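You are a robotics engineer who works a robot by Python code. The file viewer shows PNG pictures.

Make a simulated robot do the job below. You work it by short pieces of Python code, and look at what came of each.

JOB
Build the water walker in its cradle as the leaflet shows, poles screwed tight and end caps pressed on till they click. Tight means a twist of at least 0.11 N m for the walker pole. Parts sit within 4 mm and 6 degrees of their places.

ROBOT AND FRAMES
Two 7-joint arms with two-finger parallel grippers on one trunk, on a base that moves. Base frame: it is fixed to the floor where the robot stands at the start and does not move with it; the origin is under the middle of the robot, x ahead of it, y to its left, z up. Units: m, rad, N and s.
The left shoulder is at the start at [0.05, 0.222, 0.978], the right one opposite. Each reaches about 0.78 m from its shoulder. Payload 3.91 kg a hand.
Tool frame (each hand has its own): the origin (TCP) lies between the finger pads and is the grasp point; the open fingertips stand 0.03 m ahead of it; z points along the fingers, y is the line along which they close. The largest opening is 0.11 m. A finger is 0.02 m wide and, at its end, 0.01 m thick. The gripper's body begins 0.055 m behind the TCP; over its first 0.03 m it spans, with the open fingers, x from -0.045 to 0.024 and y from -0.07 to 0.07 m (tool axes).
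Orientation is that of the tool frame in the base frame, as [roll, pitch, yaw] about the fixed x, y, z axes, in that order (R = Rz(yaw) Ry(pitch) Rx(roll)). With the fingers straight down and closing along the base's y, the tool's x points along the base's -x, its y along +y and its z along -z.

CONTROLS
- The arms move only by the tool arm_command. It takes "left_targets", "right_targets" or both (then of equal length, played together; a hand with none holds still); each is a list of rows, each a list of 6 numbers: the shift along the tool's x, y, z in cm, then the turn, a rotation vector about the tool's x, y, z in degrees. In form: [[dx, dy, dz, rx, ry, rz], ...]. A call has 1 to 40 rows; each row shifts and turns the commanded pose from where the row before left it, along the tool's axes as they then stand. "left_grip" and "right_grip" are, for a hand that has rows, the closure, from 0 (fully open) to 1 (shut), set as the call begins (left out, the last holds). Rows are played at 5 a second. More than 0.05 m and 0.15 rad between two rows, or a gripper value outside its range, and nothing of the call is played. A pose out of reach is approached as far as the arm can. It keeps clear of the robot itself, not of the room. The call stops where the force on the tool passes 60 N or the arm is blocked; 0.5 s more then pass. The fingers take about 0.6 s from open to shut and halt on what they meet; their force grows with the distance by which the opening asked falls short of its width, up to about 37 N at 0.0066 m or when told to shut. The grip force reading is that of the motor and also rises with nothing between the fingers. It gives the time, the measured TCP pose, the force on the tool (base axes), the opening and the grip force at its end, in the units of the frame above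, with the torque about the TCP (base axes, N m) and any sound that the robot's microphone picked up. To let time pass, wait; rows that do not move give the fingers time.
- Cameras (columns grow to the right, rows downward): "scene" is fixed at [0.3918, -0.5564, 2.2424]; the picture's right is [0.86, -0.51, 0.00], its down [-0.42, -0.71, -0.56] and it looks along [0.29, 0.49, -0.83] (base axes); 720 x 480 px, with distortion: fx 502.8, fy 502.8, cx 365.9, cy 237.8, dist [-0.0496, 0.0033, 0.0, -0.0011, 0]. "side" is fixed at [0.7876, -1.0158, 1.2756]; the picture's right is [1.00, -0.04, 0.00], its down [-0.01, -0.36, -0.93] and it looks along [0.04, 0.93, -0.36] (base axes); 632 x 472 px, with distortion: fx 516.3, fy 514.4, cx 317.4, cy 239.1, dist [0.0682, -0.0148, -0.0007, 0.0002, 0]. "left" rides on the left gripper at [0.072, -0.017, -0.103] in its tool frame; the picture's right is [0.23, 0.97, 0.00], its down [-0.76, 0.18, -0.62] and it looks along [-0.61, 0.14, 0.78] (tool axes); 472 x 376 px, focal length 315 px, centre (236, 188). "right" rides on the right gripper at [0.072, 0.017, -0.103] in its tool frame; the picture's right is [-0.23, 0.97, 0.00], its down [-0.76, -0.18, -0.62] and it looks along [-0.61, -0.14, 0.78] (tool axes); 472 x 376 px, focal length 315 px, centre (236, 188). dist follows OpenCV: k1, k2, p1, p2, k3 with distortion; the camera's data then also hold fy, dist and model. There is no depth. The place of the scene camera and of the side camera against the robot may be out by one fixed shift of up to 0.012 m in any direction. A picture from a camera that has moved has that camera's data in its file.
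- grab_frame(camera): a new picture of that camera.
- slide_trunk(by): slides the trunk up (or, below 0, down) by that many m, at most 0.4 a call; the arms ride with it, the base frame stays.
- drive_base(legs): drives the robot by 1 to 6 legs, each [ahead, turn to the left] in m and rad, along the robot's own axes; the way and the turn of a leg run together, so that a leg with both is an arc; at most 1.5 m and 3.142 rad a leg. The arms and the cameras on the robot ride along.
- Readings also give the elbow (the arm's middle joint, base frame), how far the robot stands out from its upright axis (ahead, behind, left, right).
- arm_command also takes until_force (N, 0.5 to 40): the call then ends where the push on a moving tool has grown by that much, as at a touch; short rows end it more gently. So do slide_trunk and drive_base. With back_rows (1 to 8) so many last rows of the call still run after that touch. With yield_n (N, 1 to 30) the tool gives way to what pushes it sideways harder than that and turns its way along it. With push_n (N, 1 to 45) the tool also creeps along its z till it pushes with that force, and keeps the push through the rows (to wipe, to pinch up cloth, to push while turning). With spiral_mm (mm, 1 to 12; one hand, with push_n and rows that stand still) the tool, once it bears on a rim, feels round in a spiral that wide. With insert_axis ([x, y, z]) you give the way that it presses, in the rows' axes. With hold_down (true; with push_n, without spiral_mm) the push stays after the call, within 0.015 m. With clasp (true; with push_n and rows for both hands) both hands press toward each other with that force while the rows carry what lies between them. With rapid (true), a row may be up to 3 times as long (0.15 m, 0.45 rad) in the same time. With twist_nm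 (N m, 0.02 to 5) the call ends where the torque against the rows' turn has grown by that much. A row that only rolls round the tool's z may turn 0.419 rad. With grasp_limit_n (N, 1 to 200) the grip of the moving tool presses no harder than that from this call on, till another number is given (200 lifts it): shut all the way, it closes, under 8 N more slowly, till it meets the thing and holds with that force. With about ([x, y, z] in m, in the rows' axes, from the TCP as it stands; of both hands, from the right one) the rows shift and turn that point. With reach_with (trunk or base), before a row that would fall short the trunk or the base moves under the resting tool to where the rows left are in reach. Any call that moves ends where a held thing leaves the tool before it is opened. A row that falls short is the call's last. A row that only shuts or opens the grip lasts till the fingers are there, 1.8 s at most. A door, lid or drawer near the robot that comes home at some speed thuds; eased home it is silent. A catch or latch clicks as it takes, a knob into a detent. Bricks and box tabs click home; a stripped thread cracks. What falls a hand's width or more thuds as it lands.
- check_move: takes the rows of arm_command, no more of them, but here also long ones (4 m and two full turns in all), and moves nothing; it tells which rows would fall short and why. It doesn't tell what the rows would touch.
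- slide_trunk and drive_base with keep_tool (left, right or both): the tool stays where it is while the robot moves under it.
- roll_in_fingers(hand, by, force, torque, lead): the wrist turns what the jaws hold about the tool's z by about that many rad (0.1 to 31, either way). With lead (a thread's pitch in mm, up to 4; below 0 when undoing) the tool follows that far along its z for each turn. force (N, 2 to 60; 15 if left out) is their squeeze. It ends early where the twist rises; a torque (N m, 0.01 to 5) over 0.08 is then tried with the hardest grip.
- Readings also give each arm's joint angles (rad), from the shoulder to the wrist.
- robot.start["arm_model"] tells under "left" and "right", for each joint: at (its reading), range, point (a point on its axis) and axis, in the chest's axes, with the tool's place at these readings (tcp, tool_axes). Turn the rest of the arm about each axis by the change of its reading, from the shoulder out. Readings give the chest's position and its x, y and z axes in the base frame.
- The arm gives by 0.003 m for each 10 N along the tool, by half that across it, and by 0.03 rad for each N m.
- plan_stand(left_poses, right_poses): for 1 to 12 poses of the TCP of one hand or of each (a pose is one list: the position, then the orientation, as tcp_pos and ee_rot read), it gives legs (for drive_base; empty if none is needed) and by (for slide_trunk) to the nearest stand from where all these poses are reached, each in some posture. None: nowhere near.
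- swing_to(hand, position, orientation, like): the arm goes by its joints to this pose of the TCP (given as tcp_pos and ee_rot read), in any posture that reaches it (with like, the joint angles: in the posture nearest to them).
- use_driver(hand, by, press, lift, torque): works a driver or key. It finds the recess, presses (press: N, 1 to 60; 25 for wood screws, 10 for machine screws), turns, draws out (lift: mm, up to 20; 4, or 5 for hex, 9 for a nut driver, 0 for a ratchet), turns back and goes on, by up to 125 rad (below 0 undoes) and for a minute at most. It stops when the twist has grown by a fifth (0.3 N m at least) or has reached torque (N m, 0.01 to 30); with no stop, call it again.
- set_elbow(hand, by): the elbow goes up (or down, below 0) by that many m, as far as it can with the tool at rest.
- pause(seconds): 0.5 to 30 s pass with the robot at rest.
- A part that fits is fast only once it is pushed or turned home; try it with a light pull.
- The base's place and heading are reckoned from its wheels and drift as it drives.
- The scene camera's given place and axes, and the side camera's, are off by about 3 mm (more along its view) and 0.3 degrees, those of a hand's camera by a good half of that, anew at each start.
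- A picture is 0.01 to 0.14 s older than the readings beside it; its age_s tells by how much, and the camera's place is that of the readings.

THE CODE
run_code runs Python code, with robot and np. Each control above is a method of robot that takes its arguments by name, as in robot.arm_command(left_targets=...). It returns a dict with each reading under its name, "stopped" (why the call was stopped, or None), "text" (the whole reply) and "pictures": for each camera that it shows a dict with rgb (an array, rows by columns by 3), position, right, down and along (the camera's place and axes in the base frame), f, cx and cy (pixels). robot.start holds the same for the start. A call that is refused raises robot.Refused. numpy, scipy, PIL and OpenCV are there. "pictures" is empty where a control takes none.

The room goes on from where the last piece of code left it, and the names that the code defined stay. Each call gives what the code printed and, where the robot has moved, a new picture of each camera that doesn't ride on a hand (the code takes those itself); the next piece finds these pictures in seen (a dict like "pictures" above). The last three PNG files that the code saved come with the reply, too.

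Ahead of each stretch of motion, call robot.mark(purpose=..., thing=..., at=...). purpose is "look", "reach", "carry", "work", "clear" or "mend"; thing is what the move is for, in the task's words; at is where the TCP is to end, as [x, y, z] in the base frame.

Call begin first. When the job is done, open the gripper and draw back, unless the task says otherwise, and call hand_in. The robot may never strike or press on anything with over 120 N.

Request:
begin()

```text
The code runs in /workdir/runs/start0.
t: 0.0
left_tcp_pos: [0.3441, 0.4398, 1.059]
left_ee_rot: [3.141, -0.002, -3.142]
left_contact_force: [-0.3, 0.1, 0.2]
left_moment: [0.0, 0.01, 0.02]
left_grip_width: 0.1098
left_grasp_force: 0.1
left_joint angles: [2.035, -0.19, 1.208, 1.504, 1.096, 2.011, 1.634]
left_elbow: [0.3099, 0.1862, 1.1166]
right_tcp_pos: [0.3405, 0.0305, 1.0633]
right_ee_rot: [3.141, -0.001, 3.141]
right_contact_force: [1.2, 0.9, 0.6]
right_moment: [0.03, 0.03, 0.03]
right_grip_width: 0.1102
right_grasp_force: 0.1
right_joint angles: [2.051, 0.073, -1.197, 1.407, -1.119, 2.011, -1.613]
right_elbow: [0.3127, -0.2235, 1.1246]
trunk travel left (down, up): [-0.22, 0.262]
robot x, y, heading: [0.0033, 0.0032, 0.0]
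stands out: [0.392, 0.293, 0.509, 0.293]
chest position: [0.0002, 0.0012, 0.9778]
chest axes: [[1.0, 0.0, 0.0], [0.0, 1.0, 0.0], [0.0, 0.0, 1.0]]
at 0 s; pictures: scene, side
```

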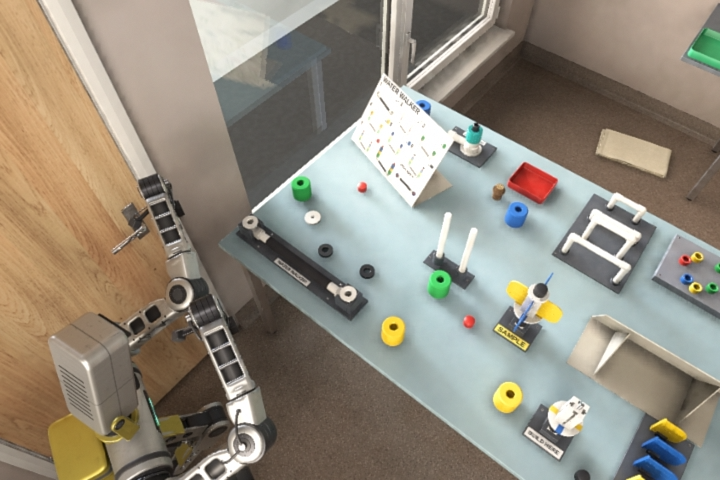

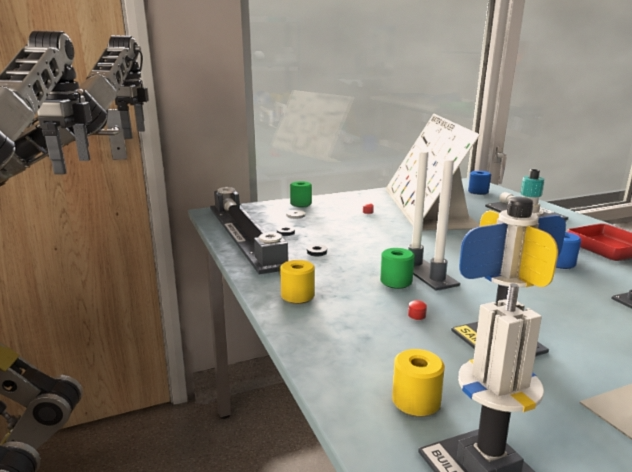

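```python
from PIL import Image
import cv2, os
print(robot.start.keys())
for k,v in robot.start.items():
    if k not in('pictures','text'): print(k,v)
P=robot.start['pictures']
for k,v in P.items():
    print(k,{a:(b if a!='rgb' else b.shape) for a,b in v.items()})
def crop(p,box,s,name):
    im=Image.fromarray(p['rgb']).crop(box)
    im=im.resize((int(im.width*s),int(im.height*s)),Image.LANCZOS); im.save(name)
crop(P['scene'],(340,65,470,215),7,'a.png')
crop(P['scene'],(220,160,500,360),4,'b.png')
crop(P['side'],(190,100,500,330),4,'c.png')
```

```text
dict_keys(['stopped', 'text', 't', 'left_tcp_pos', 'left_ee_rot', 'left_contact_force', 'left_moment', 'left_grip_width', 'left_grasp_force', 'left_joint angles', 'left_elbow', 'right_tcp_pos', 'right_ee_rot', 'right_contact_force', 'right_moment', 'right_grip_width', 'right_grasp_force', 'right_joint angles', 'right_elbow', 'trunk travel left (down, up)', 'robot x, y, heading', 'stands out', 'chest position', 'chest axes', 'pictures', 'arm_model'])
stopped None
t 0.0
left_tcp_pos [0.3441, 0.4398, 1.059]
left_ee_rot [3.141, -0.002, -3.142]
left_contact_force [-0.3, 0.1, 0.2]
left_moment [0.0, 0.01, 0.02]
left_grip_width 0.1098
left_grasp_force 0.1
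left_joint angles [2.035, -0.19, 1.208, 1.504, 1.096, 2.011, 1.634]
left_elbow [0.3099, 0.1862, 1.1166]
right_tcp_pos [0.3405, 0.0305, 1.0633]
right_ee_rot [3.141, -0.001, 3.141]
right_contact_force [1.2, 0.9, 0.6]
right_moment [0.03, 0.03, 0.03]
right_grip_width 0.1102
right_grasp_force 0.1
right_joint angles [2.051, 0.073, -1.197, 1.407, -1.119, 2.011, -1.613]
right_elbow [0.3127, -0.2235, 1.1246]
trunk travel left (down, up) [-0.22, 0.262]
robot x, y, heading [0.0033, 0.0032, 0.0]
stands out [0.392, 0.293, 0.509, 0.293]
chest position [0.0002, 0.0012, 0.9778]
chest axes [[1.0, 0.0, 0.0], [0.0, 1.0, 0.0], [0.0, 0.0, 1.0]]
arm_model {'left': {'at': [2.0354, -0.19076, 1.20724, 1.50465, 1.09694, 2.00992, 1.63293], 'range': [[-1.15192, 2.96706], [-0.40143, 2.56563], [-2.56563, 2.56563], [0.03491, 2.51327], [-2.86234, 2.86234], [-2.00713, 2.00713], [-3.00197, 3.00197]], 'point': [[0.05, 0.1578, 0.0], [0.05, 0.2222, 0.0], [0.1284, 0.2053, 0.0393], [0.3112, 0.1842, 0.1389], [0.334, 0.2624, 0.1864], [0.3451, 0.4393, 0.2697], [0.3451, 0.4393, 0.2147]], 'axis': [[0.0, -1.0, 0.0], [-0.4481, 0.0, 0.894], [-0.8778, 0.1895, -0.44], [-0.4791, -0.3492, 0.8053], [-0.057, -0.9031, -0.4255], [-0.998, 0.0629, 0.0003], [0.0002, -0.0004, 1.0]], 'slides': [False, False, False, False, False, False, False], 'tcp': [0.3451, 0.4394, 0.0797], 'tool_axes': [[-1.0, 0.0007, 0.0002], [0.0007, 1.0, 0.0004], [-0.0002, 0.0004, -1.0]]}, 'right': {'at': [2.04989, 0.07295, -1.19747, 1.40674, -1.11841, 2.00992, -1.61303], 'range': [[-1.15192, 2.96706], [-0.40143, 2.56563], [-2.56563, 2.56563], [0.03491, 2.51327], [-2.86234, 2.86234], [-2.00713, 2.00713], [-3.00197, 3.00197]], 'point': [[0.05, -0.1578, 0.0], [0.05, -0.2222, 0.0], [0.129, -0.2287, 0.041], [0.3112, -0.2253, 0.1439], [0.3326, -0.1465, 0.191], [0.34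, 0.0306, 0.2743], [0.34, 0.0306, 0.2193]], 'axis': [[0.0, -1.0, 0.0], [0.461, 0.0, -0.8874], [0.8851, -0.0728, 0.4598], [-0.4528, -0.3638, 0.814], [0.038, 0.9043, 0.4252], [-0.9991, 0.042, 0.0], [0.0, 0.0, -1.0]], 'slides': [False, False, False, False, False, False, False], 'tcp': [0.34, 0.0306, 0.0843], 'tool_axes': [[-1.0, -0.0002, 0.0], [-0.0002, 1.0, 0.0], [0.0, 0.0, -1.0]]}}
scene {'position': array([ 0.3918, -0.5564,  2.2424]), 'right': array([ 0.8598, -0.5107,  0.    ]), 'down': array([-0.4215, -0.7095, -0.5648]), 'along': array([ 0.2884,  0.4856, -0.8252]), 'f': 502.8, 'cx': 365.9, 'cy': 237.8, 'fy': 502.8, 'dist': array([-0.0496,  0.0033,  0.    , -0.0011,  0.    ]), 'model': 'radial', 'age_s': 0.043, 'rgb': (480, 720, 3)}
right {'position': array([0.2673, 0.047 , 1.1666]), 'right': array([2.294e-01, 9.733e-01, 2.000e-04]), 'down': array([ 0.7609, -0.1794,  0.6235]), 'along': array([ 0.607 , -0.1428, -0.7818]), 'f': 314.8, 'cx': 236.0, 'cy': 188.0, 'age_s': 0.034, 'rgb': (376, 472, 3)}
left {'position': array([0.2728, 0.4238, 1.1631]), 'right': array([-2.266e-01,  9.740e-01, -1.000e-04]), 'down': array([0.7633, 0.1776, 0.6212]), 'along': array([ 0.605 ,  0.1407, -0.7836]), 'f': 314.8, 'cx': 236.0, 'cy': 188.0, 'age_s': 0.023, 'rgb': (376, 472, 3)}
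side {'position': array([ 0.7876, -1.0158,  1.2756]), 'right': array([ 0.9992, -0.0406,  0.    ]), 'down': array([-0.0146, -0.3587, -0.9333]), 'along': array([ 0.0379,  0.9326, -0.359 ]), 'f': 516.3, 'cx': 317.4, 'cy': 239.1, 'fy': 514.4, 'dist': array([ 0.0682, -0.0148, -0.0007,  0.0002,  0.    ]), 'model': 'radial', 'age_s': 0.023, 'rgb': (472, 632, 3)}
at 0 s; pictures: a.png, b.png, c.png
```

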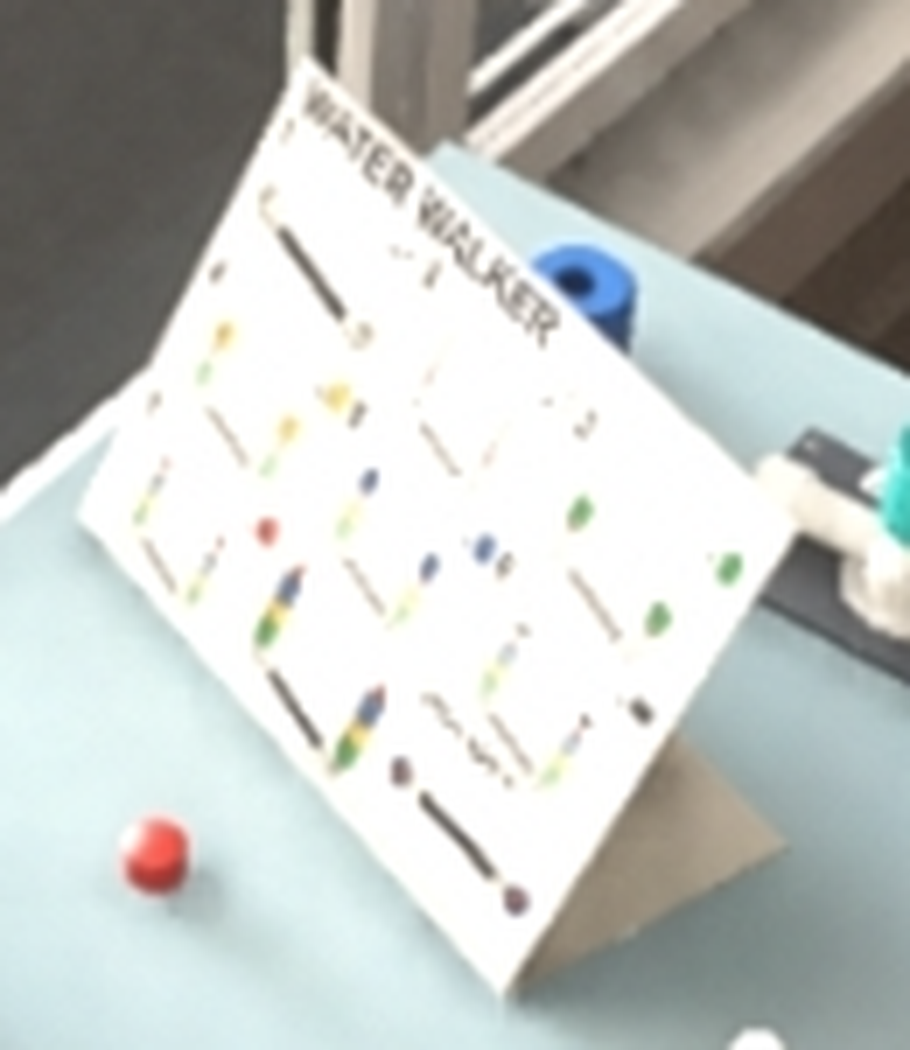

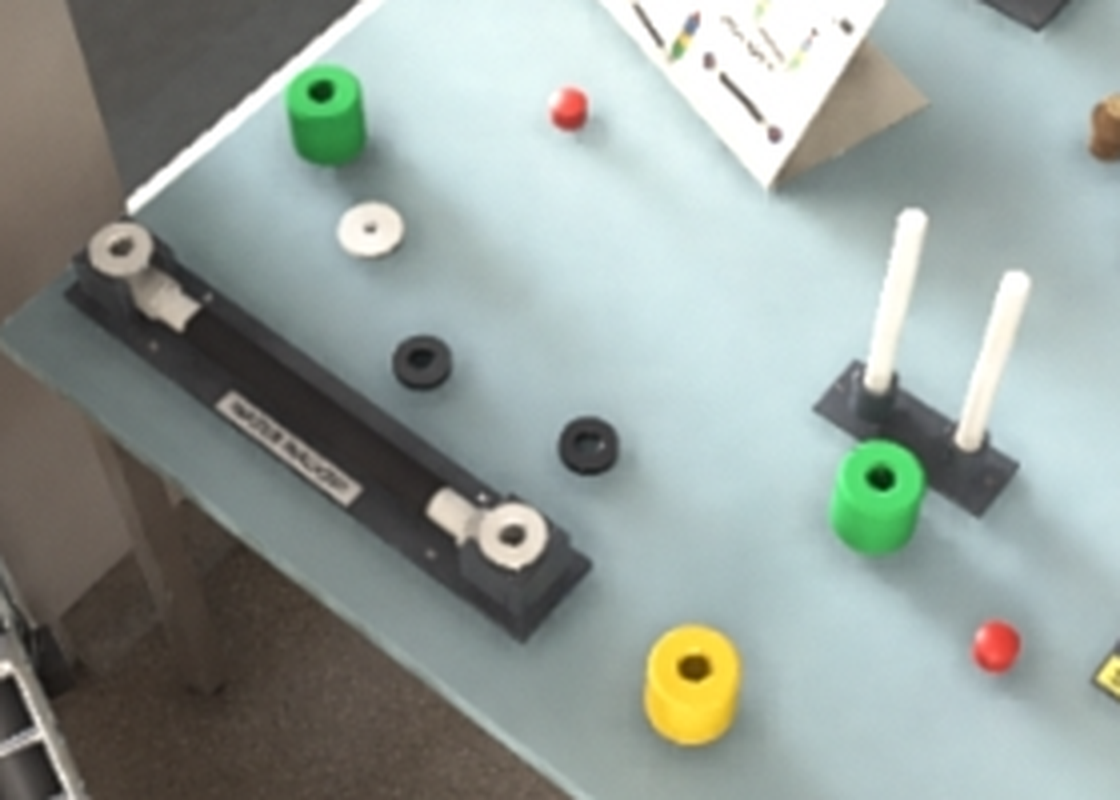

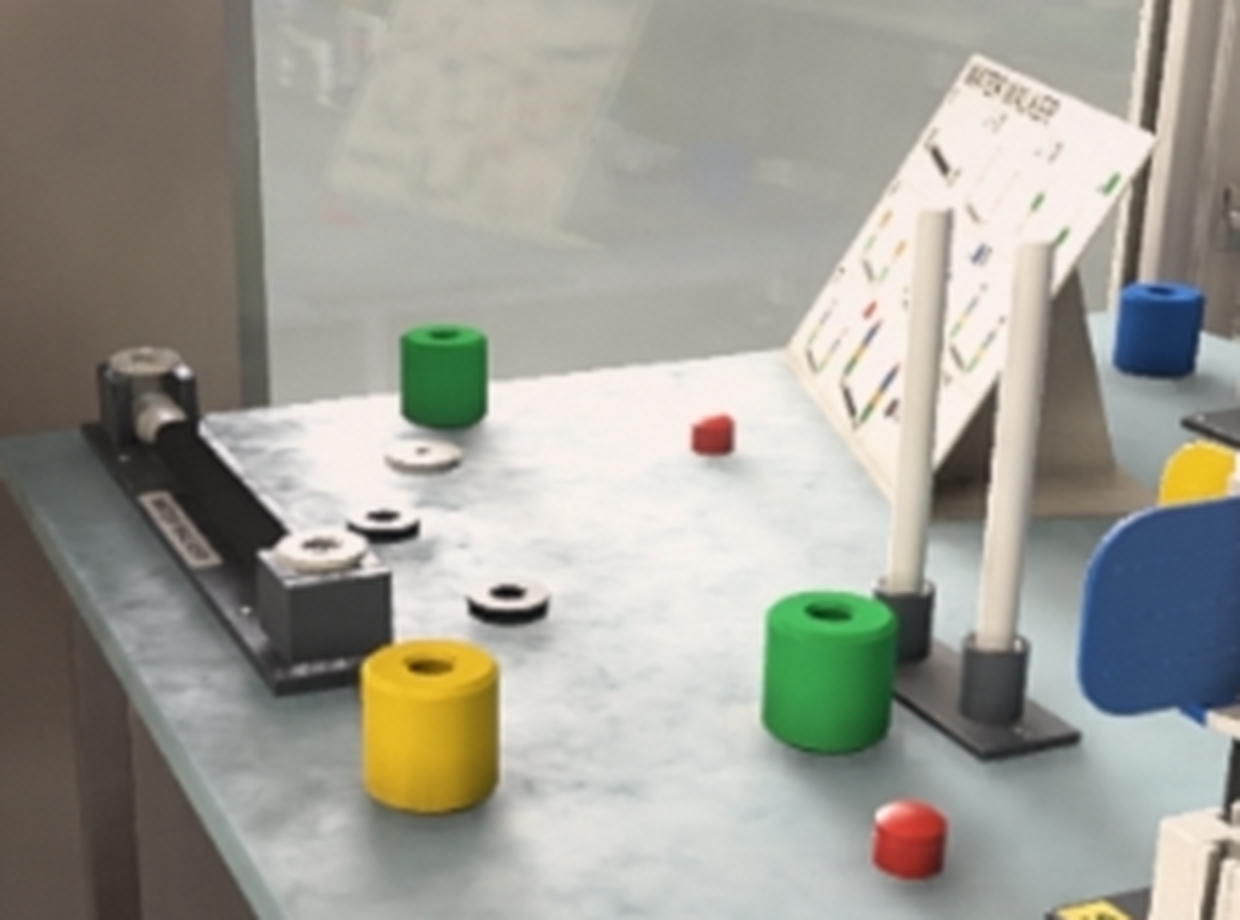

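```python
crop(P['left'],(0,0,472,376),2,'a.png')
crop(P['right'],(0,0,472,376),2,'b.png')
crop(P['scene'],(360,60,720,480),3,'c.png')
def ray(p,u,v):
    K=np.array([[p['f'],0,p['cx']],[0,p.get('fy',p['f']),p['cy']],[0,0,1.]])
    d=np.array(p.get('dist',np.zeros(5)),float)
    x,y=cv2.undistortPoints(np.array([[[u,v]]],float),K,d)[0,0]
    r=np.array(p['along'])+x*np.array(p['right'])+y*np.array(p['down'])
    return np.array(p['position'],float),r/np.linalg.norm(r)
def proj(p,X):
    X=np.atleast_2d(X).astype(float)-np.array(p['position'])
    c=np.stack([X@p['right'],X@p['down'],X@p['along']],1)
    K=np.array([[p['f'],0,p['cx']],[0,p.get('fy',p['f']),p['cy']],[0,0,1.]])
    d=np.array(p.get('dist',np.zeros(5)),float)
    return cv2.projectPoints(c,np.zeros(3),np.zeros(3),K,d)[0][:,0]
def tri(*obs):
    A=np.zeros((3,3));b=np.zeros(3);rs=[]
    for p,u,v in obs:
        o,r=ray(p,u,v);M=np.eye(3)-np.outer(r,r);A+=M;b+=M@o;rs.append((o,M))
    X=np.linalg.solve(A,b)
    return X,[round(float(np.linalg.norm(M@(X-o))),4) for o,M in rs]
def onz(p,u,v,z):
    o,r=ray(p,u,v);return o+r*(z-o[2])/r[2]
np.set_printoptions(precision=4,suppress=True)
sc=lambda x,y:(P['scene'],220+x/4-.5,160+y/4-.5)
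sd=lambda x,y:(P['side'],190+x/4-.5,100+y/4-.5)
for n,a,b in [('sockL',(121,246),(146,358)),('sockR',(513,535),(321,545)),('g1',(321,91),(444,333)),('g2',(880,478),(829,611)),('y1',(694,667),(429,665)),('white',(370,228),(423,451)),('k1',(421,358),(383,517)),('k2',(588,442),(508,593)),('cap1',(569,107),(713,434)),('cap2',(996,646),(910,838)),('p1',(913,215),(935,211)),('p2',(1016,277),(1034,244)),('corner',(2,323),(-2,440))]:
    print(n,*tri(sc(*a),sd(*b)))
```

```text
sockL [0.5705 0.5268 0.8508] [0.0001, 0.0001]
sockR [0.7224 0.1107 0.852 ] [0.0002, 0.0002]
g1 [0.7979 0.5969 0.8495] [0.001, 0.001]
g2 [1.     0.0074 0.8483] [0.0005, 0.0005]
y1 [ 0.7847 -0.0543  0.8479] [0.0001, 0.0001]
white [0.7806 0.4785 0.7889] [0.0005, 0.0005]
k1 [0.7535 0.3308 0.7895] [0.0002, 0.0002]
k2 [0.8342 0.1846 0.7902] [0.0001, 0.0001]
cap1 [1.006  0.5084 0.7902] [0.0001, 0.0001]
cap2 [ 1.0151 -0.1409  0.7909] [0.0001, 0.0001]
p1 [1.0645 0.0986 1.0469] [0.0006, 0.0006]
p2 [1.0956 0.0138 1.0469] [0.001, 0.001]
corner [0.4513 0.557  0.7782] [0.0045, 0.0045]
at 0 s; pictures: a.png, b.png, c.png
```

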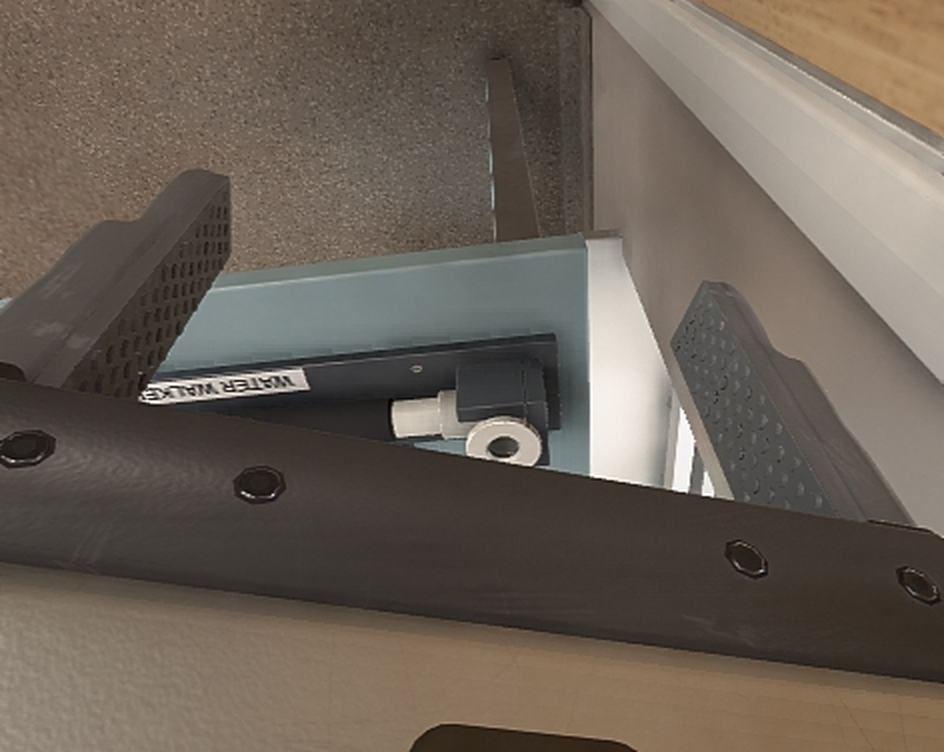

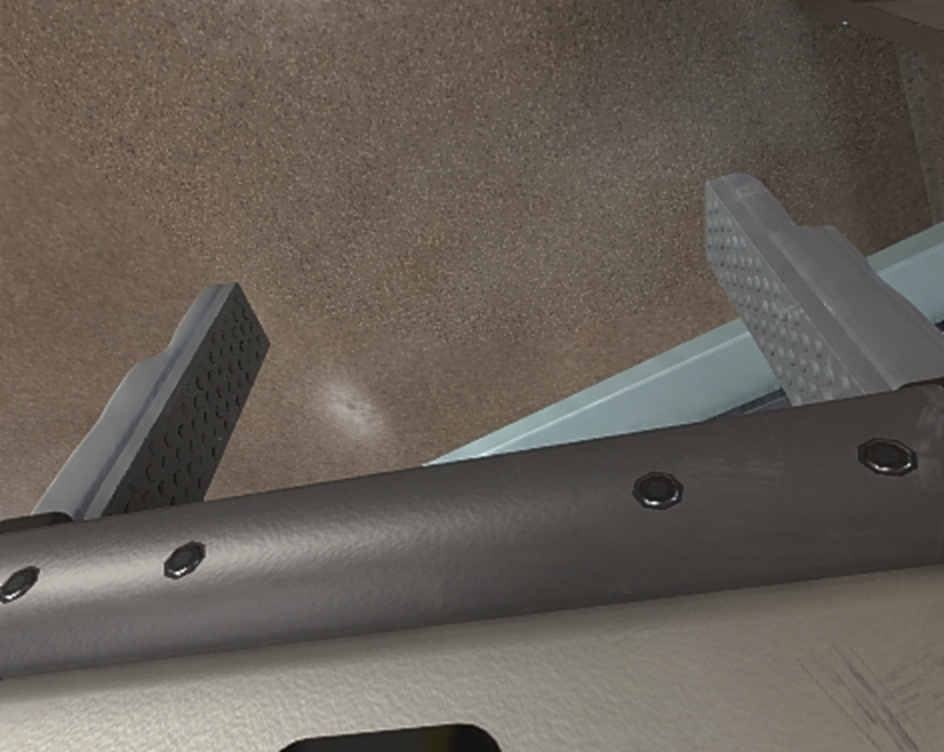

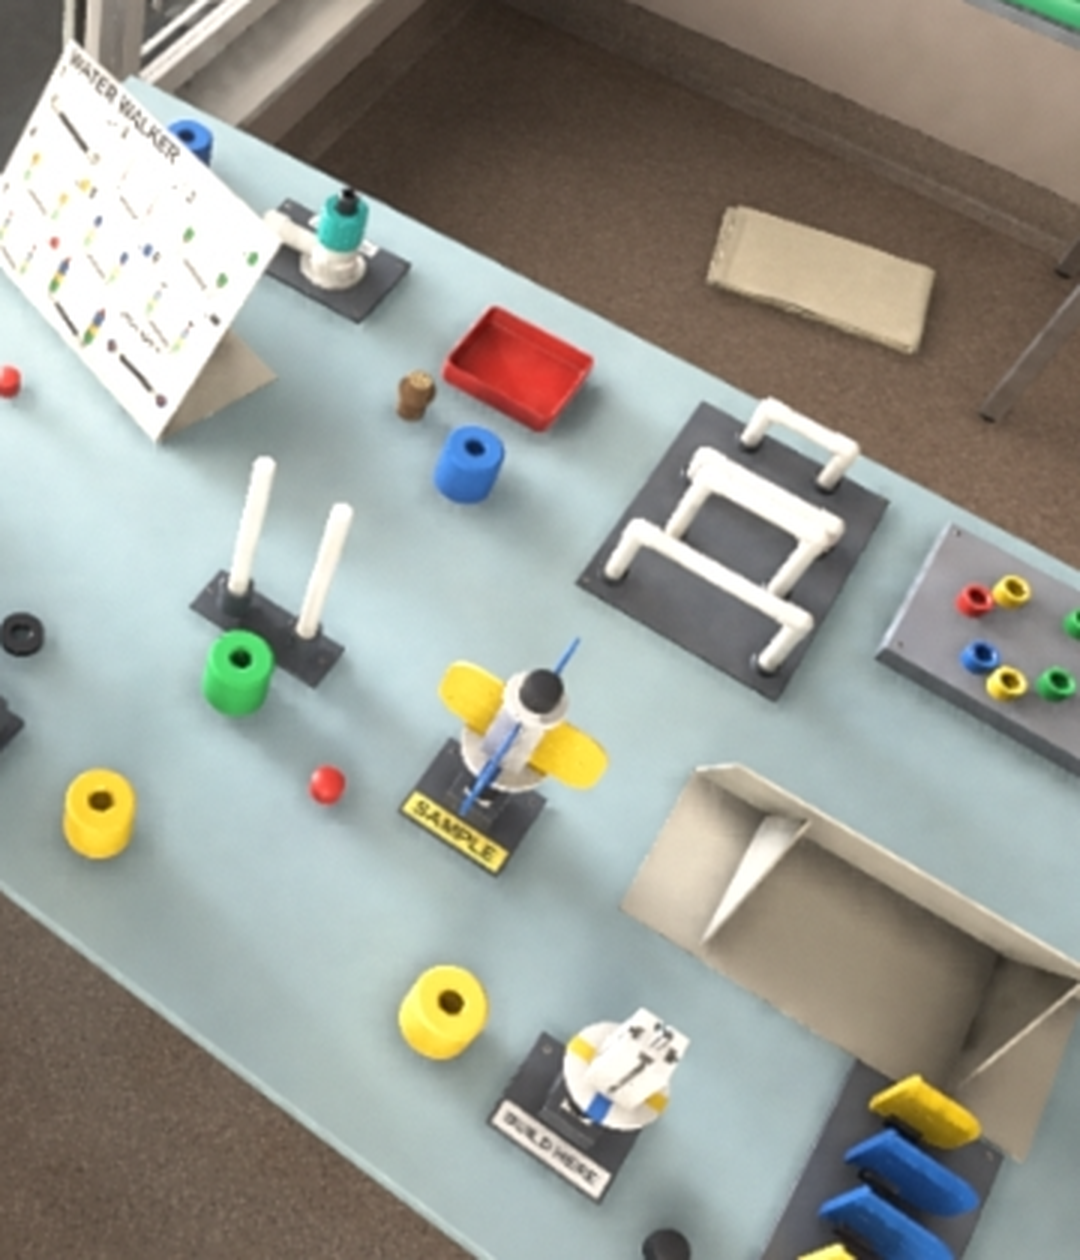

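```python
S=P['scene'];D=P['side']
sc2=lambda x,y:(S,360+x/3-.5,60+y/3-.5)
print('b1',*tri(sc2(186,134),sd(1161,290)))
print('b2',onz(*sc2(474,447),0.849))
print('y2',*tri(sc2(451,1001),(D,419.5,361)))
la=lambda x,y:(S,340+x/7-.5,65+y/7-.5)
print('leaf TL',*tri(la(304,56),sd(975,55)))
print('leaf TR',*tri(la(800,520),sd(1156,133)))
print('leaf BL',*tri(la(76,515),sd(785,350)))
print('leaf BR',onz(*la(505,997),0.783))
print('leaf back',onz(*la(788,846),0.783))
def top(p,z,x0,x1,y0,y1,s,name):
    xs=np.arange(x1,x0,-1/s);ys=np.arange(y1,y0,-1/s)
    X,Y=np.meshgrid(xs,ys,indexing='ij')
    uv=proj(p,np.stack([X.ravel(),Y.ravel(),np.full(X.size,z)],1)).reshape(*X.shape,2).astype(np.float32)
    im=cv2.remap(p['rgb'],uv[...,0],uv[...,1],cv2.INTER_CUBIC)
    st=0.2
    for x in np.arange(np.ceil(x0/st)*st,x1,st):
        r=int((x1-x)*s);cv2.line(im,(0,r),(im.shape[1],r),(255,255,0),1);cv2.putText(im,'%.1f'%x,(2,r-2),0,.45,(255,0,255),1)
    for y in np.arange(np.ceil(y0/st)*st,y1,st):
        c=int((y1-y)*s);cv2.line(im,(c,0),(c,im.shape[0]),(255,255,0),1);cv2.putText(im,'%.1f'%y,(c+2,12),0,.45,(255,0,255),1)
    Image.fromarray(im).save(name)
top(S,0.78,0.2,2.2,-1.2,1.0,550,'a.png')
top(S,0.0,-0.6,3.4,-1.6,1.8,300,'b.png')
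crop(D,(0,0,632,472),2,'c.png')
```

```text
b1 [1.4198 0.7231 0.8466] [0.0004, 0.0004]
b2 [1.4012 0.0985 0.849 ]
y2 [ 0.9578 -0.3939  0.8468] [0.0007, 0.0007]
leaf TL [1.2521 0.765  1.0419] [0.0006, 0.0006]
leaf TR [1.2666 0.3422 1.0465] [0.001, 0.001]
leaf BL [1.0999 0.7548 0.7881] [0.0029, 0.0029]
leaf BR [1.1166 0.3347 0.783 ]
leaf back [1.3065 0.3427 0.783 ]
at 0 s; pictures: a.png, b.png, c.png
```

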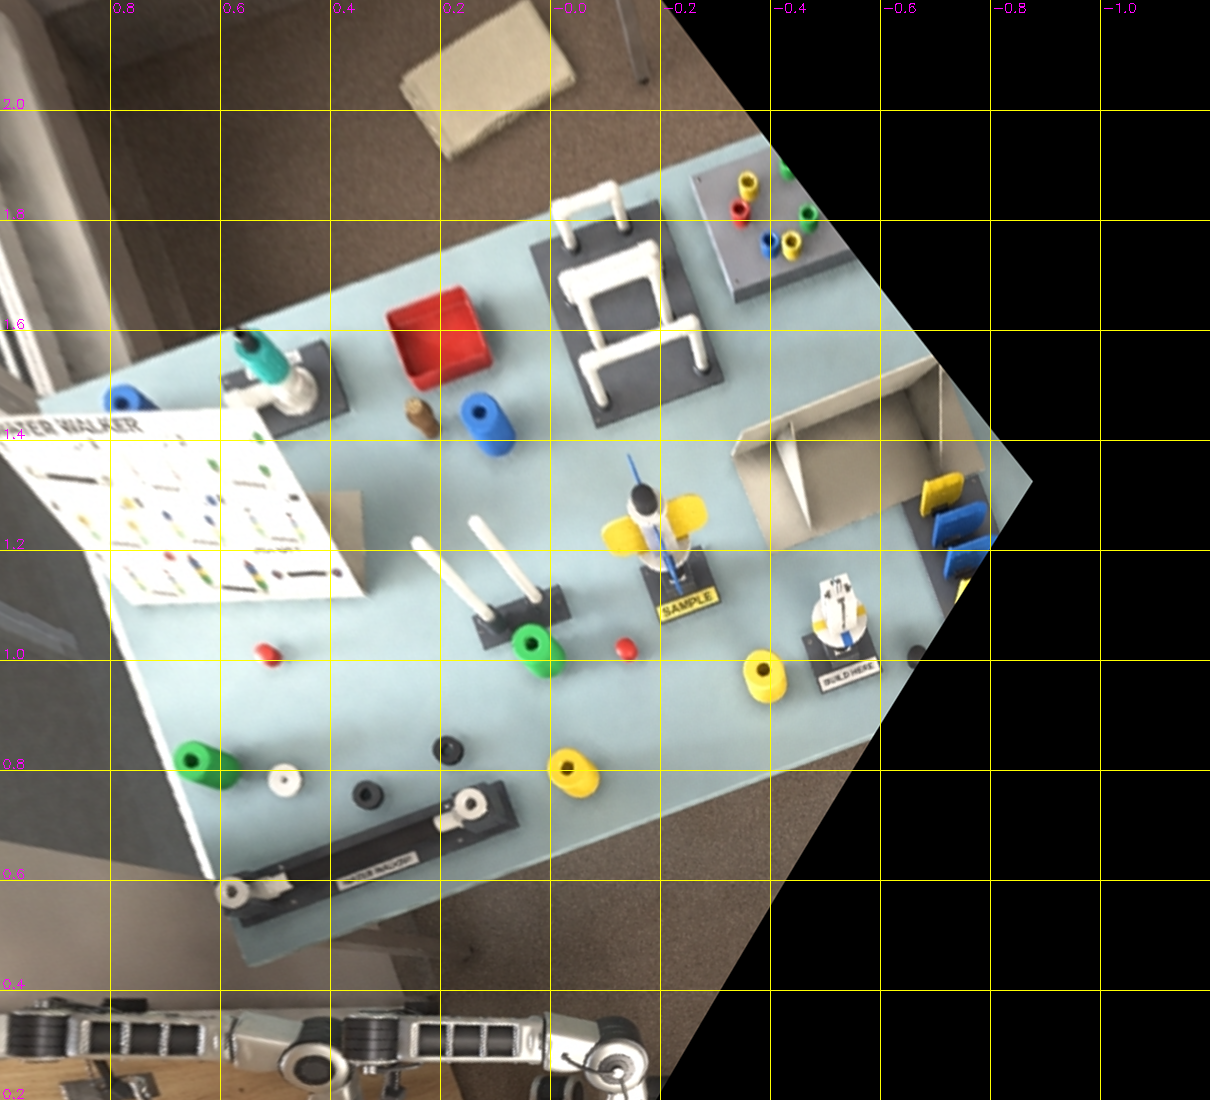

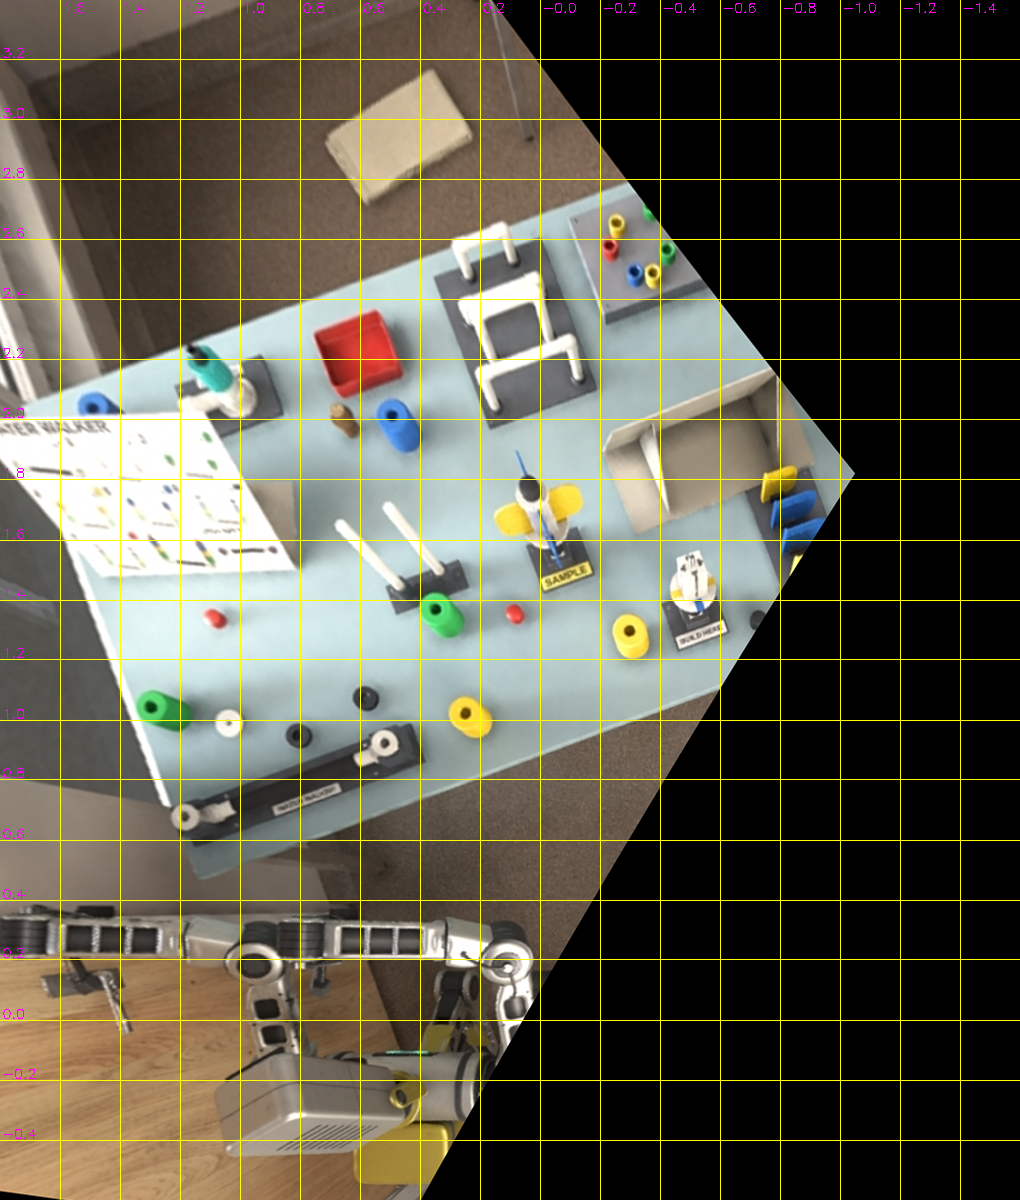

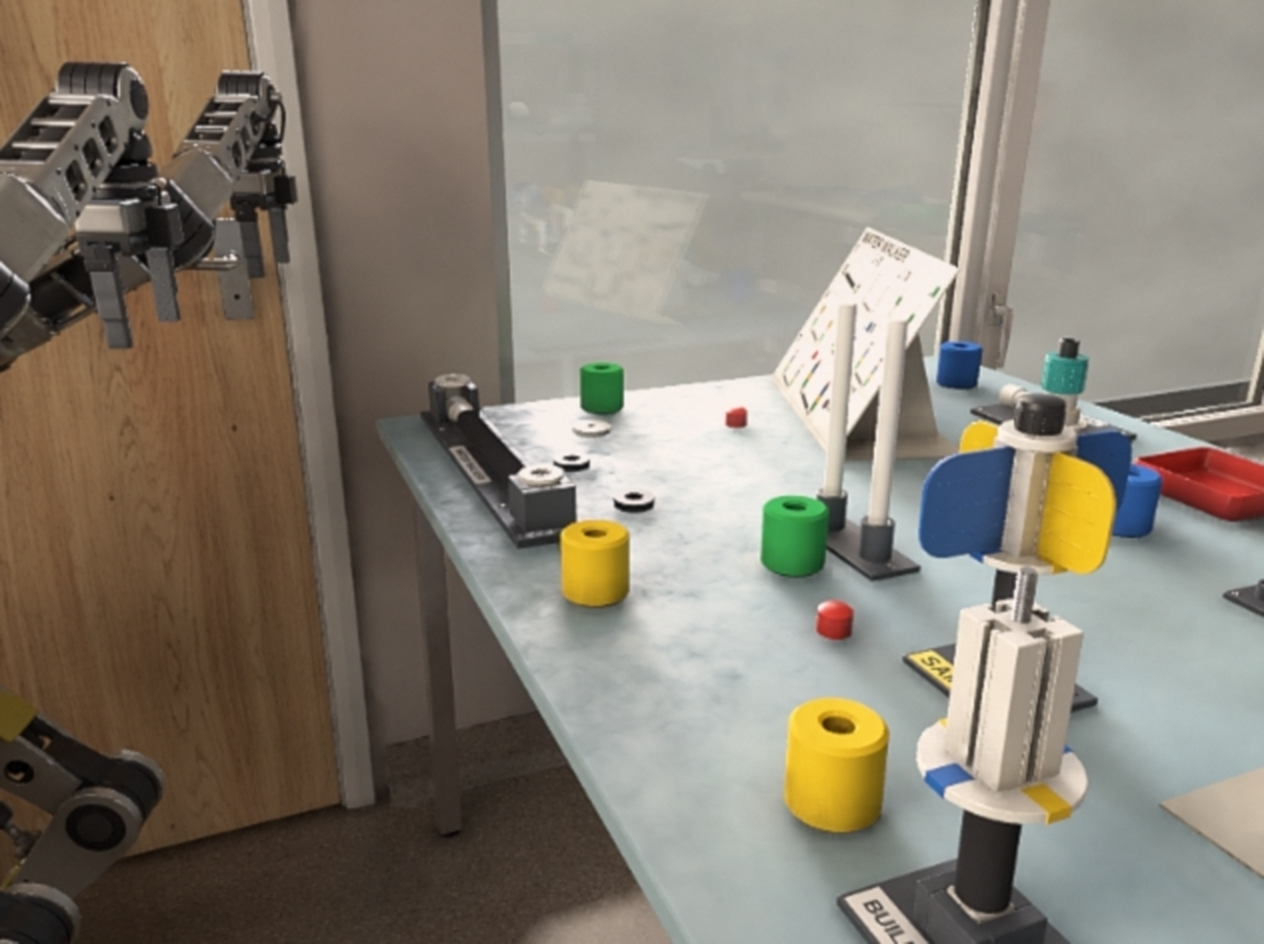

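```python
def avg(cam,n=8):
    fs=[robot.grab_frame(camera=cam)['pictures'][cam] for _ in range(n)]
    p=dict(fs[-1]);p['rgb']=np.clip(np.mean([f['rgb'].astype(float) for f in fs],0)+.5,0,255).astype(np.uint8);return p
r=robot.grab_frame(camera='scene');print(r.keys(), r['text'])
S=avg('scene');D=avg('side')
crop(S,(20,160,300,480),3.5,'a.png')
crop(D,(0,150,300,472),3.5,'b.png')
# rectified leaflet
TL=np.array([1.2521,0.765,1.044]);TR=np.array([1.2666,0.3422,1.044]);BL=np.array([1.1,0.7548,0.785])
def rect(p,O,A,B,w,h):
    a,b=np.meshgrid(np.linspace(-.03,1.03,w),np.linspace(-.03,1.03,h))
    X=O+a.ravel()[:,None]*A+b.ravel()[:,None]*B
    uv=proj(p,X).reshape(h,w,2).astype(np.float32)
    return cv2.remap(p['rgb'],uv[...,0],uv[...,1],cv2.INTER_CUBIC)
i1=rect(S,TL,TR-TL,BL-TL,840,594);i2=rect(D,TL,TR-TL,BL-TL,840,594)
g=lambda i:(255*(i/255.)**2.5).astype(np.uint8)
Image.fromarray(np.vstack([g(i1),g(i2)])).save('c.png')
TH=np.radians(20.0);O=np.array([0.445,0.545,0])
Rt=np.array([[np.cos(TH),-np.sin(TH),0],[np.sin(TH),np.cos(TH),0],[0,0,1]])
toT=lambda X:(np.asarray(X)-O)@Rt
toW=lambda X:np.asarray(X)@Rt.T+O
for n,uv in [('doorframe',(186,402)),('door',(170,402)),('door2',(68,427)),('wallbase',(196,405)),('leg',(224,417))]:
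    print(n,toT(onz(D,*uv,0)))
for n,uv in [('c0',(220,240.5)),('edge',(524,479)),('edge',(364,359)),('farL',(403,86)),('far',(719,256))]:
    print(n,toT(onz(S,*uv,0.78)))
L=P['left']
for n,uv,z in [('leg',(249,29),0),('wall',(292,3),0),('corner',(292,125),.78),('edge',(110,145),.78),('left edge',(294,235),.78),('sock',(251.5,222.5),.851)]:
    print('L',n,toT(onz(L,*uv,z)))
print(tri(sc(121,246),sd(146,358),(L,251.5,222.5)))
print('walledge',*[toT(x) for x in [tri((S,251,210),(D,250,203))[0]]])
```

```text
dict_keys(['stopped', 'text', 'taken', 'pictures']) taken
doorframe [-0.0578  0.0896  0.    ]
door [-0.1128  0.1132  0.    ]
door2 [-0.4544  0.1175  0.    ]
wallbase [-0.0264  0.0578  0.    ]
leg [ 0.0549 -0.0475  0.    ]
c0 [0.0135 0.0076 0.78  ]
edge [ 0.0092 -1.2098  0.78  ]
edge [-0.0004 -0.6606  0.78  ]
farL [1.0896 0.0093 0.78  ]
far [ 1.0779 -1.398   0.78  ]
L leg [ 0.0391 -0.0403  0.    ]
L wall [-0.0202  0.1042  0.    ]
L corner [ 0.0002 -0.004   0.78  ]
L edge [ 0.0007 -0.2576  0.78  ]
L left edge [ 0.2154 -0.0028  0.78  ]
L sock [ 0.1055 -0.0708  0.851 ]
(array([0.57  , 0.5186, 0.8534]), [0.0048, 0.0018, 0.005])
walledge [0.196  0.0324 0.7658]
at 0 s; pictures: a.png, b.png, c.png
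```

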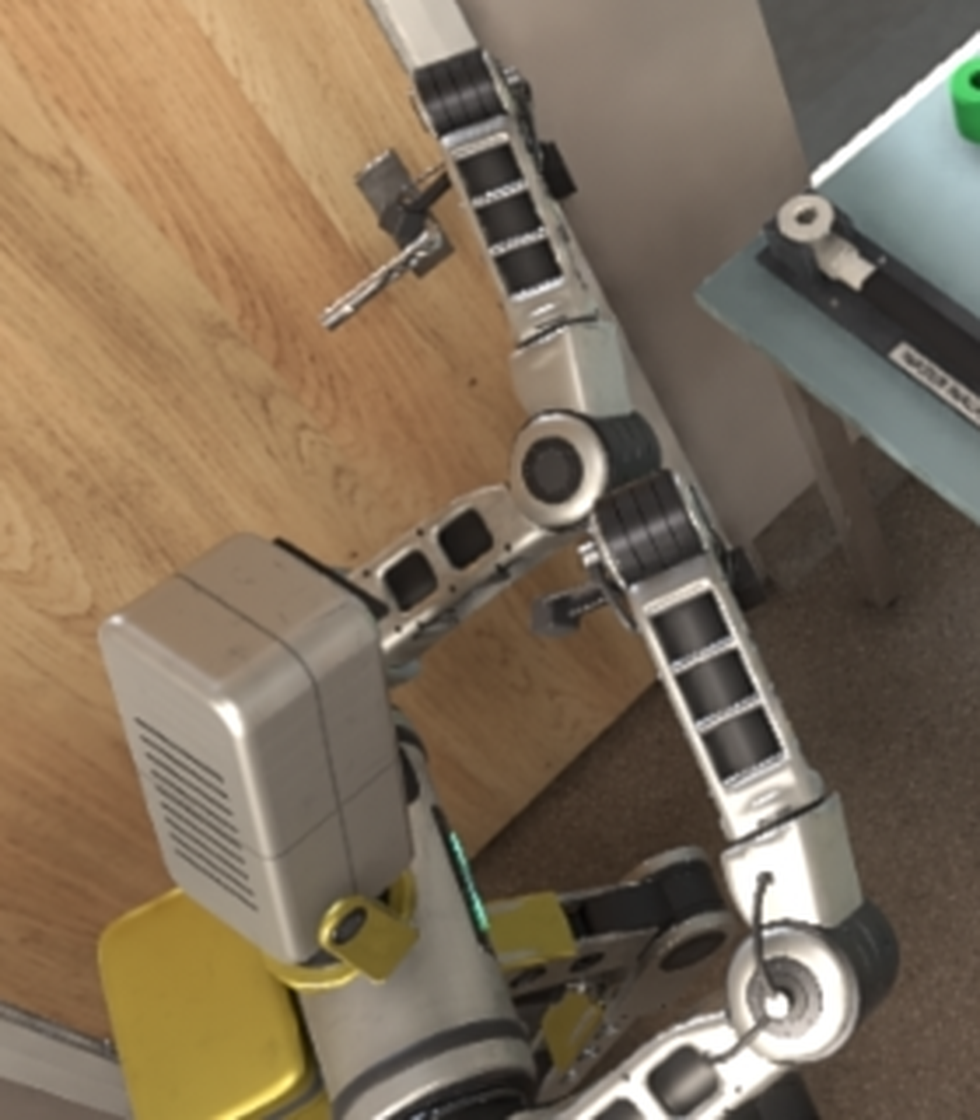

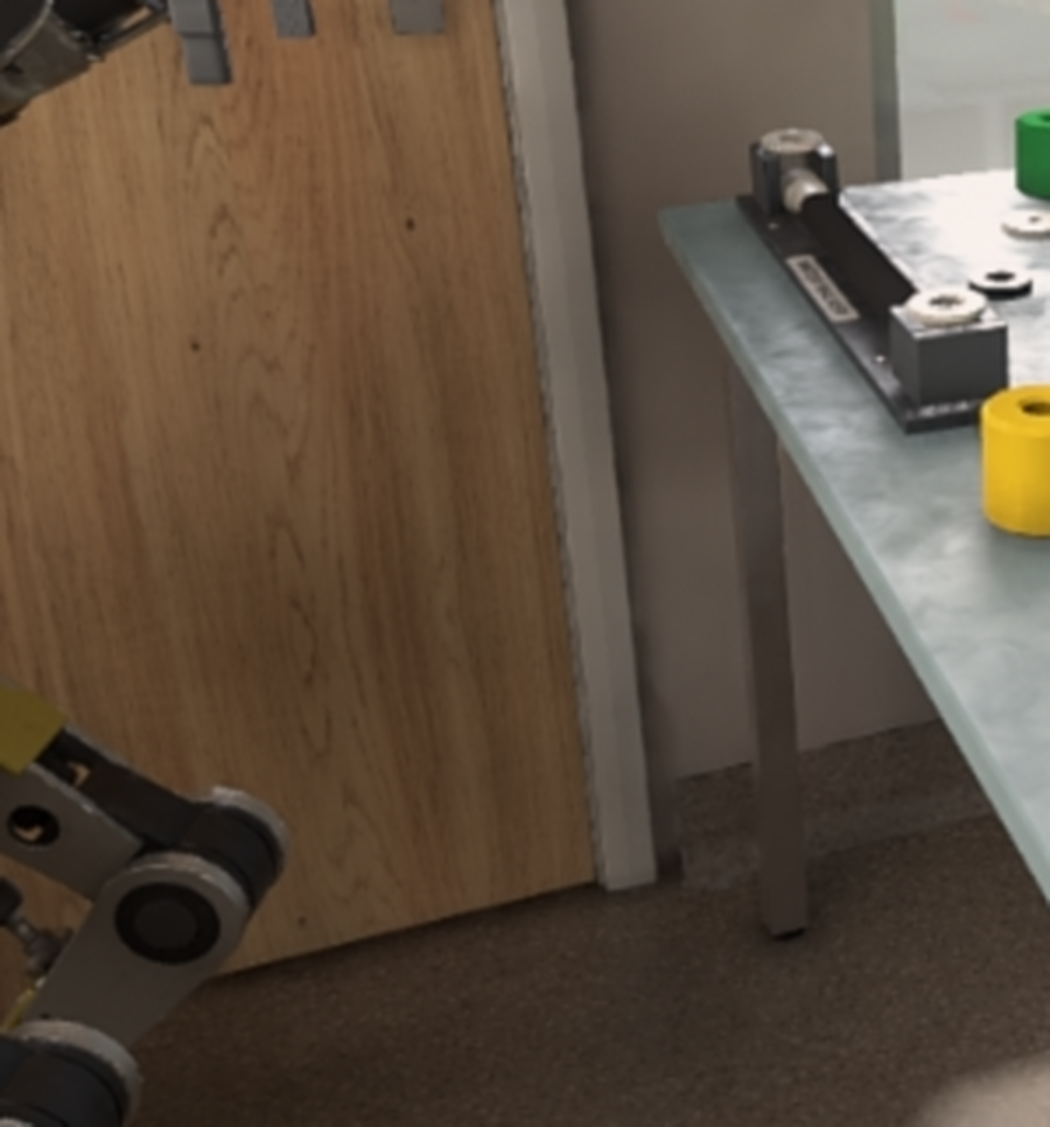

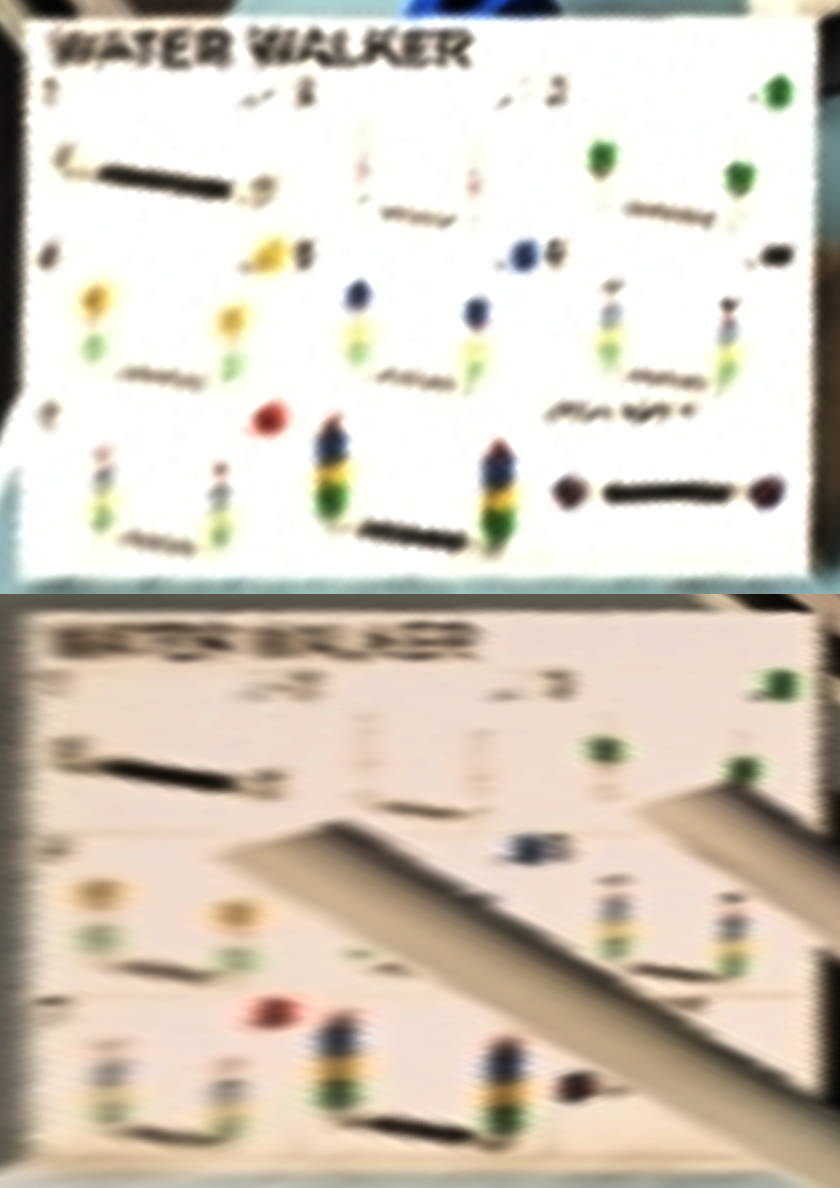

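```python
from scipy.spatial.transform import Rotation as Ro, Slerp
from scipy.optimize import least_squares
print('knee',tri((S,218.1,430.4),(D,47.6,413)))
def ony(p,u,v,y):
    o,r=ray(p,u,v);return o+r*(y-o[1])/r[1]
print('kneefront',ony(D,72,408,-0.07),'thigh',ony(D,16,358,0.05),ony(D,0,346,0.05),'led',ony(S,154,411,0),'head',ony(S,114,325,0))
AM=robot.start['arm_model']
def fk(h,q):
    m=AM[h];R=np.eye(3);t=np.zeros(3);pts=[]
    for i in range(7):
        p=np.array(m['point'][i]);a=np.array(m['axis'][i]);a=a/np.linalg.norm(a)
        pts.append(R@p+t)
        Ri=cv2.Rodrigues(a*(q[i]-m['at'][i]))[0]
        t=t+R@(p-Ri@p);R=R@Ri
    return R@np.array(m['tcp'])+t,R@np.array(m['tool_axes']).T,np.array(pts)
for h in('left','right'):
    p,R,pts=fk(h,np.zeros(7));print(p,R,pts,sep='\n')
for q4 in (0.035,0.2,0.4,0.6,0.8,1,2,2.5):
    p,R,pts=fk('left',[0,0,0,q4,0,0,0]);print(q4,np.linalg.norm(pts[5]-pts[1]))
print('p1base',tri(sc(877,383),sd(905,588)),'p2base',tri(sc(969,443),sd(995,644)))
```

```text
knee (array([0.1604, 0.0834, 0.397 ]), [0.0016, 0.0016])
kneefront [ 0.2982 -0.07    0.5292] thigh [0.1349 0.05   0.5809] [0.1068 0.05   0.6143] led [0.116  0.     0.9944] head [0.1928 0.     1.4128]
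[ 0.0501  0.2223 -0.7756]
[[-1.      0.0001  0.0001]
 [ 0.0001  1.      0.0002]
 [-0.0001  0.0002 -1.    ]]
[[ 0.05    0.1578  0.    ]
 [ 0.05    0.2222  0.    ]
 [ 0.05    0.2222 -0.0893]
 [ 0.07    0.2222 -0.2976]
 [ 0.05    0.2222 -0.3897]
 [ 0.05    0.2222 -0.5856]
 [ 0.0501  0.2222 -0.6406]]
[ 0.0499 -0.2222 -0.7755]
[[-1.      0.0001  0.0001]
 [ 0.0001  1.      0.0002]
 [-0.0001  0.0002 -1.    ]]
[[ 0.05   -0.1578  0.    ]
 [ 0.05   -0.2222  0.    ]
 [ 0.05   -0.2222 -0.0892]
 [ 0.07   -0.2222 -0.2976]
 [ 0.0499 -0.2222 -0.3897]
 [ 0.0499 -0.2222 -0.5855]
 [ 0.0499 -0.2222 -0.6405]]
0.035 0.5861869033454197
0.2 0.5866478066503681
0.4 0.5818595555088685
0.6 0.5712591660578956
0.8 0.5549526458392874
1 0.5331030798734346
2 0.3501663196967402
2.5 0.2228206229522598
p1base (array([1.0607, 0.092 , 0.8267]), [0.001, 0.001]) p2base (array([1.0907, 0.005 , 0.8284]), [0.0007, 0.0007])
at 0 s; pictures: none, as the robot has not moved
```

```python
st=robot.start
def pose(h,s=None):
    s=s or st
    return np.array(s[h+'_tcp_pos']),Ro.from_euler('xyz',s[h+'_ee_rot']).as_matrix()
def show(p,box,s,name,pts=(),lines=(),gam=1):
    im=Image.fromarray((255*(p['rgb']/255.)**gam).astype(np.uint8)).crop(box)
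    im=np.array(im.resize((int(im.width*s),int(im.height*s)),Image.BICUBIC))
    f=lambda X:((proj(p,X)+.5-np.array(box[:2]))*s-.5)
    for X in pts:
        u=f(X)[0];cv2.drawMarker(im,(int(round(u[0])),int(round(u[1]))),(255,0,255),0,9,1)
    for Ln in lines:
        cv2.polylines(im,[np.round(f(Ln)*8).astype(np.int32)],False,(255,0,255),1,cv2.LINE_AA,3)
    if name: Image.fromarray(im).save(name)
    return im
pts=[]
for h in('left','right'):
    p,R=pose(h)
    for y in(-.065,-.055,.055,.065):
        for x in(-.01,.01): pts.append(p+R@[x,y,.03])
    pts.append(P[h]['position'])
    pts+= [p+R@[-.045,-.07,-.055],p+R@[.024,-.07,-.055],p+R@[0,0,-.19]]
show(D,(10,20,170,190),7,'a.png',pts,gam=.6);
print(np.array(st['left_tcp_pos']).tolist(),st['left_ee_rot'])
```

```text
[0.3441, 0.4398, 1.059] [3.141, -0.002, -3.142]
at 0 s; pictures: a.png
```

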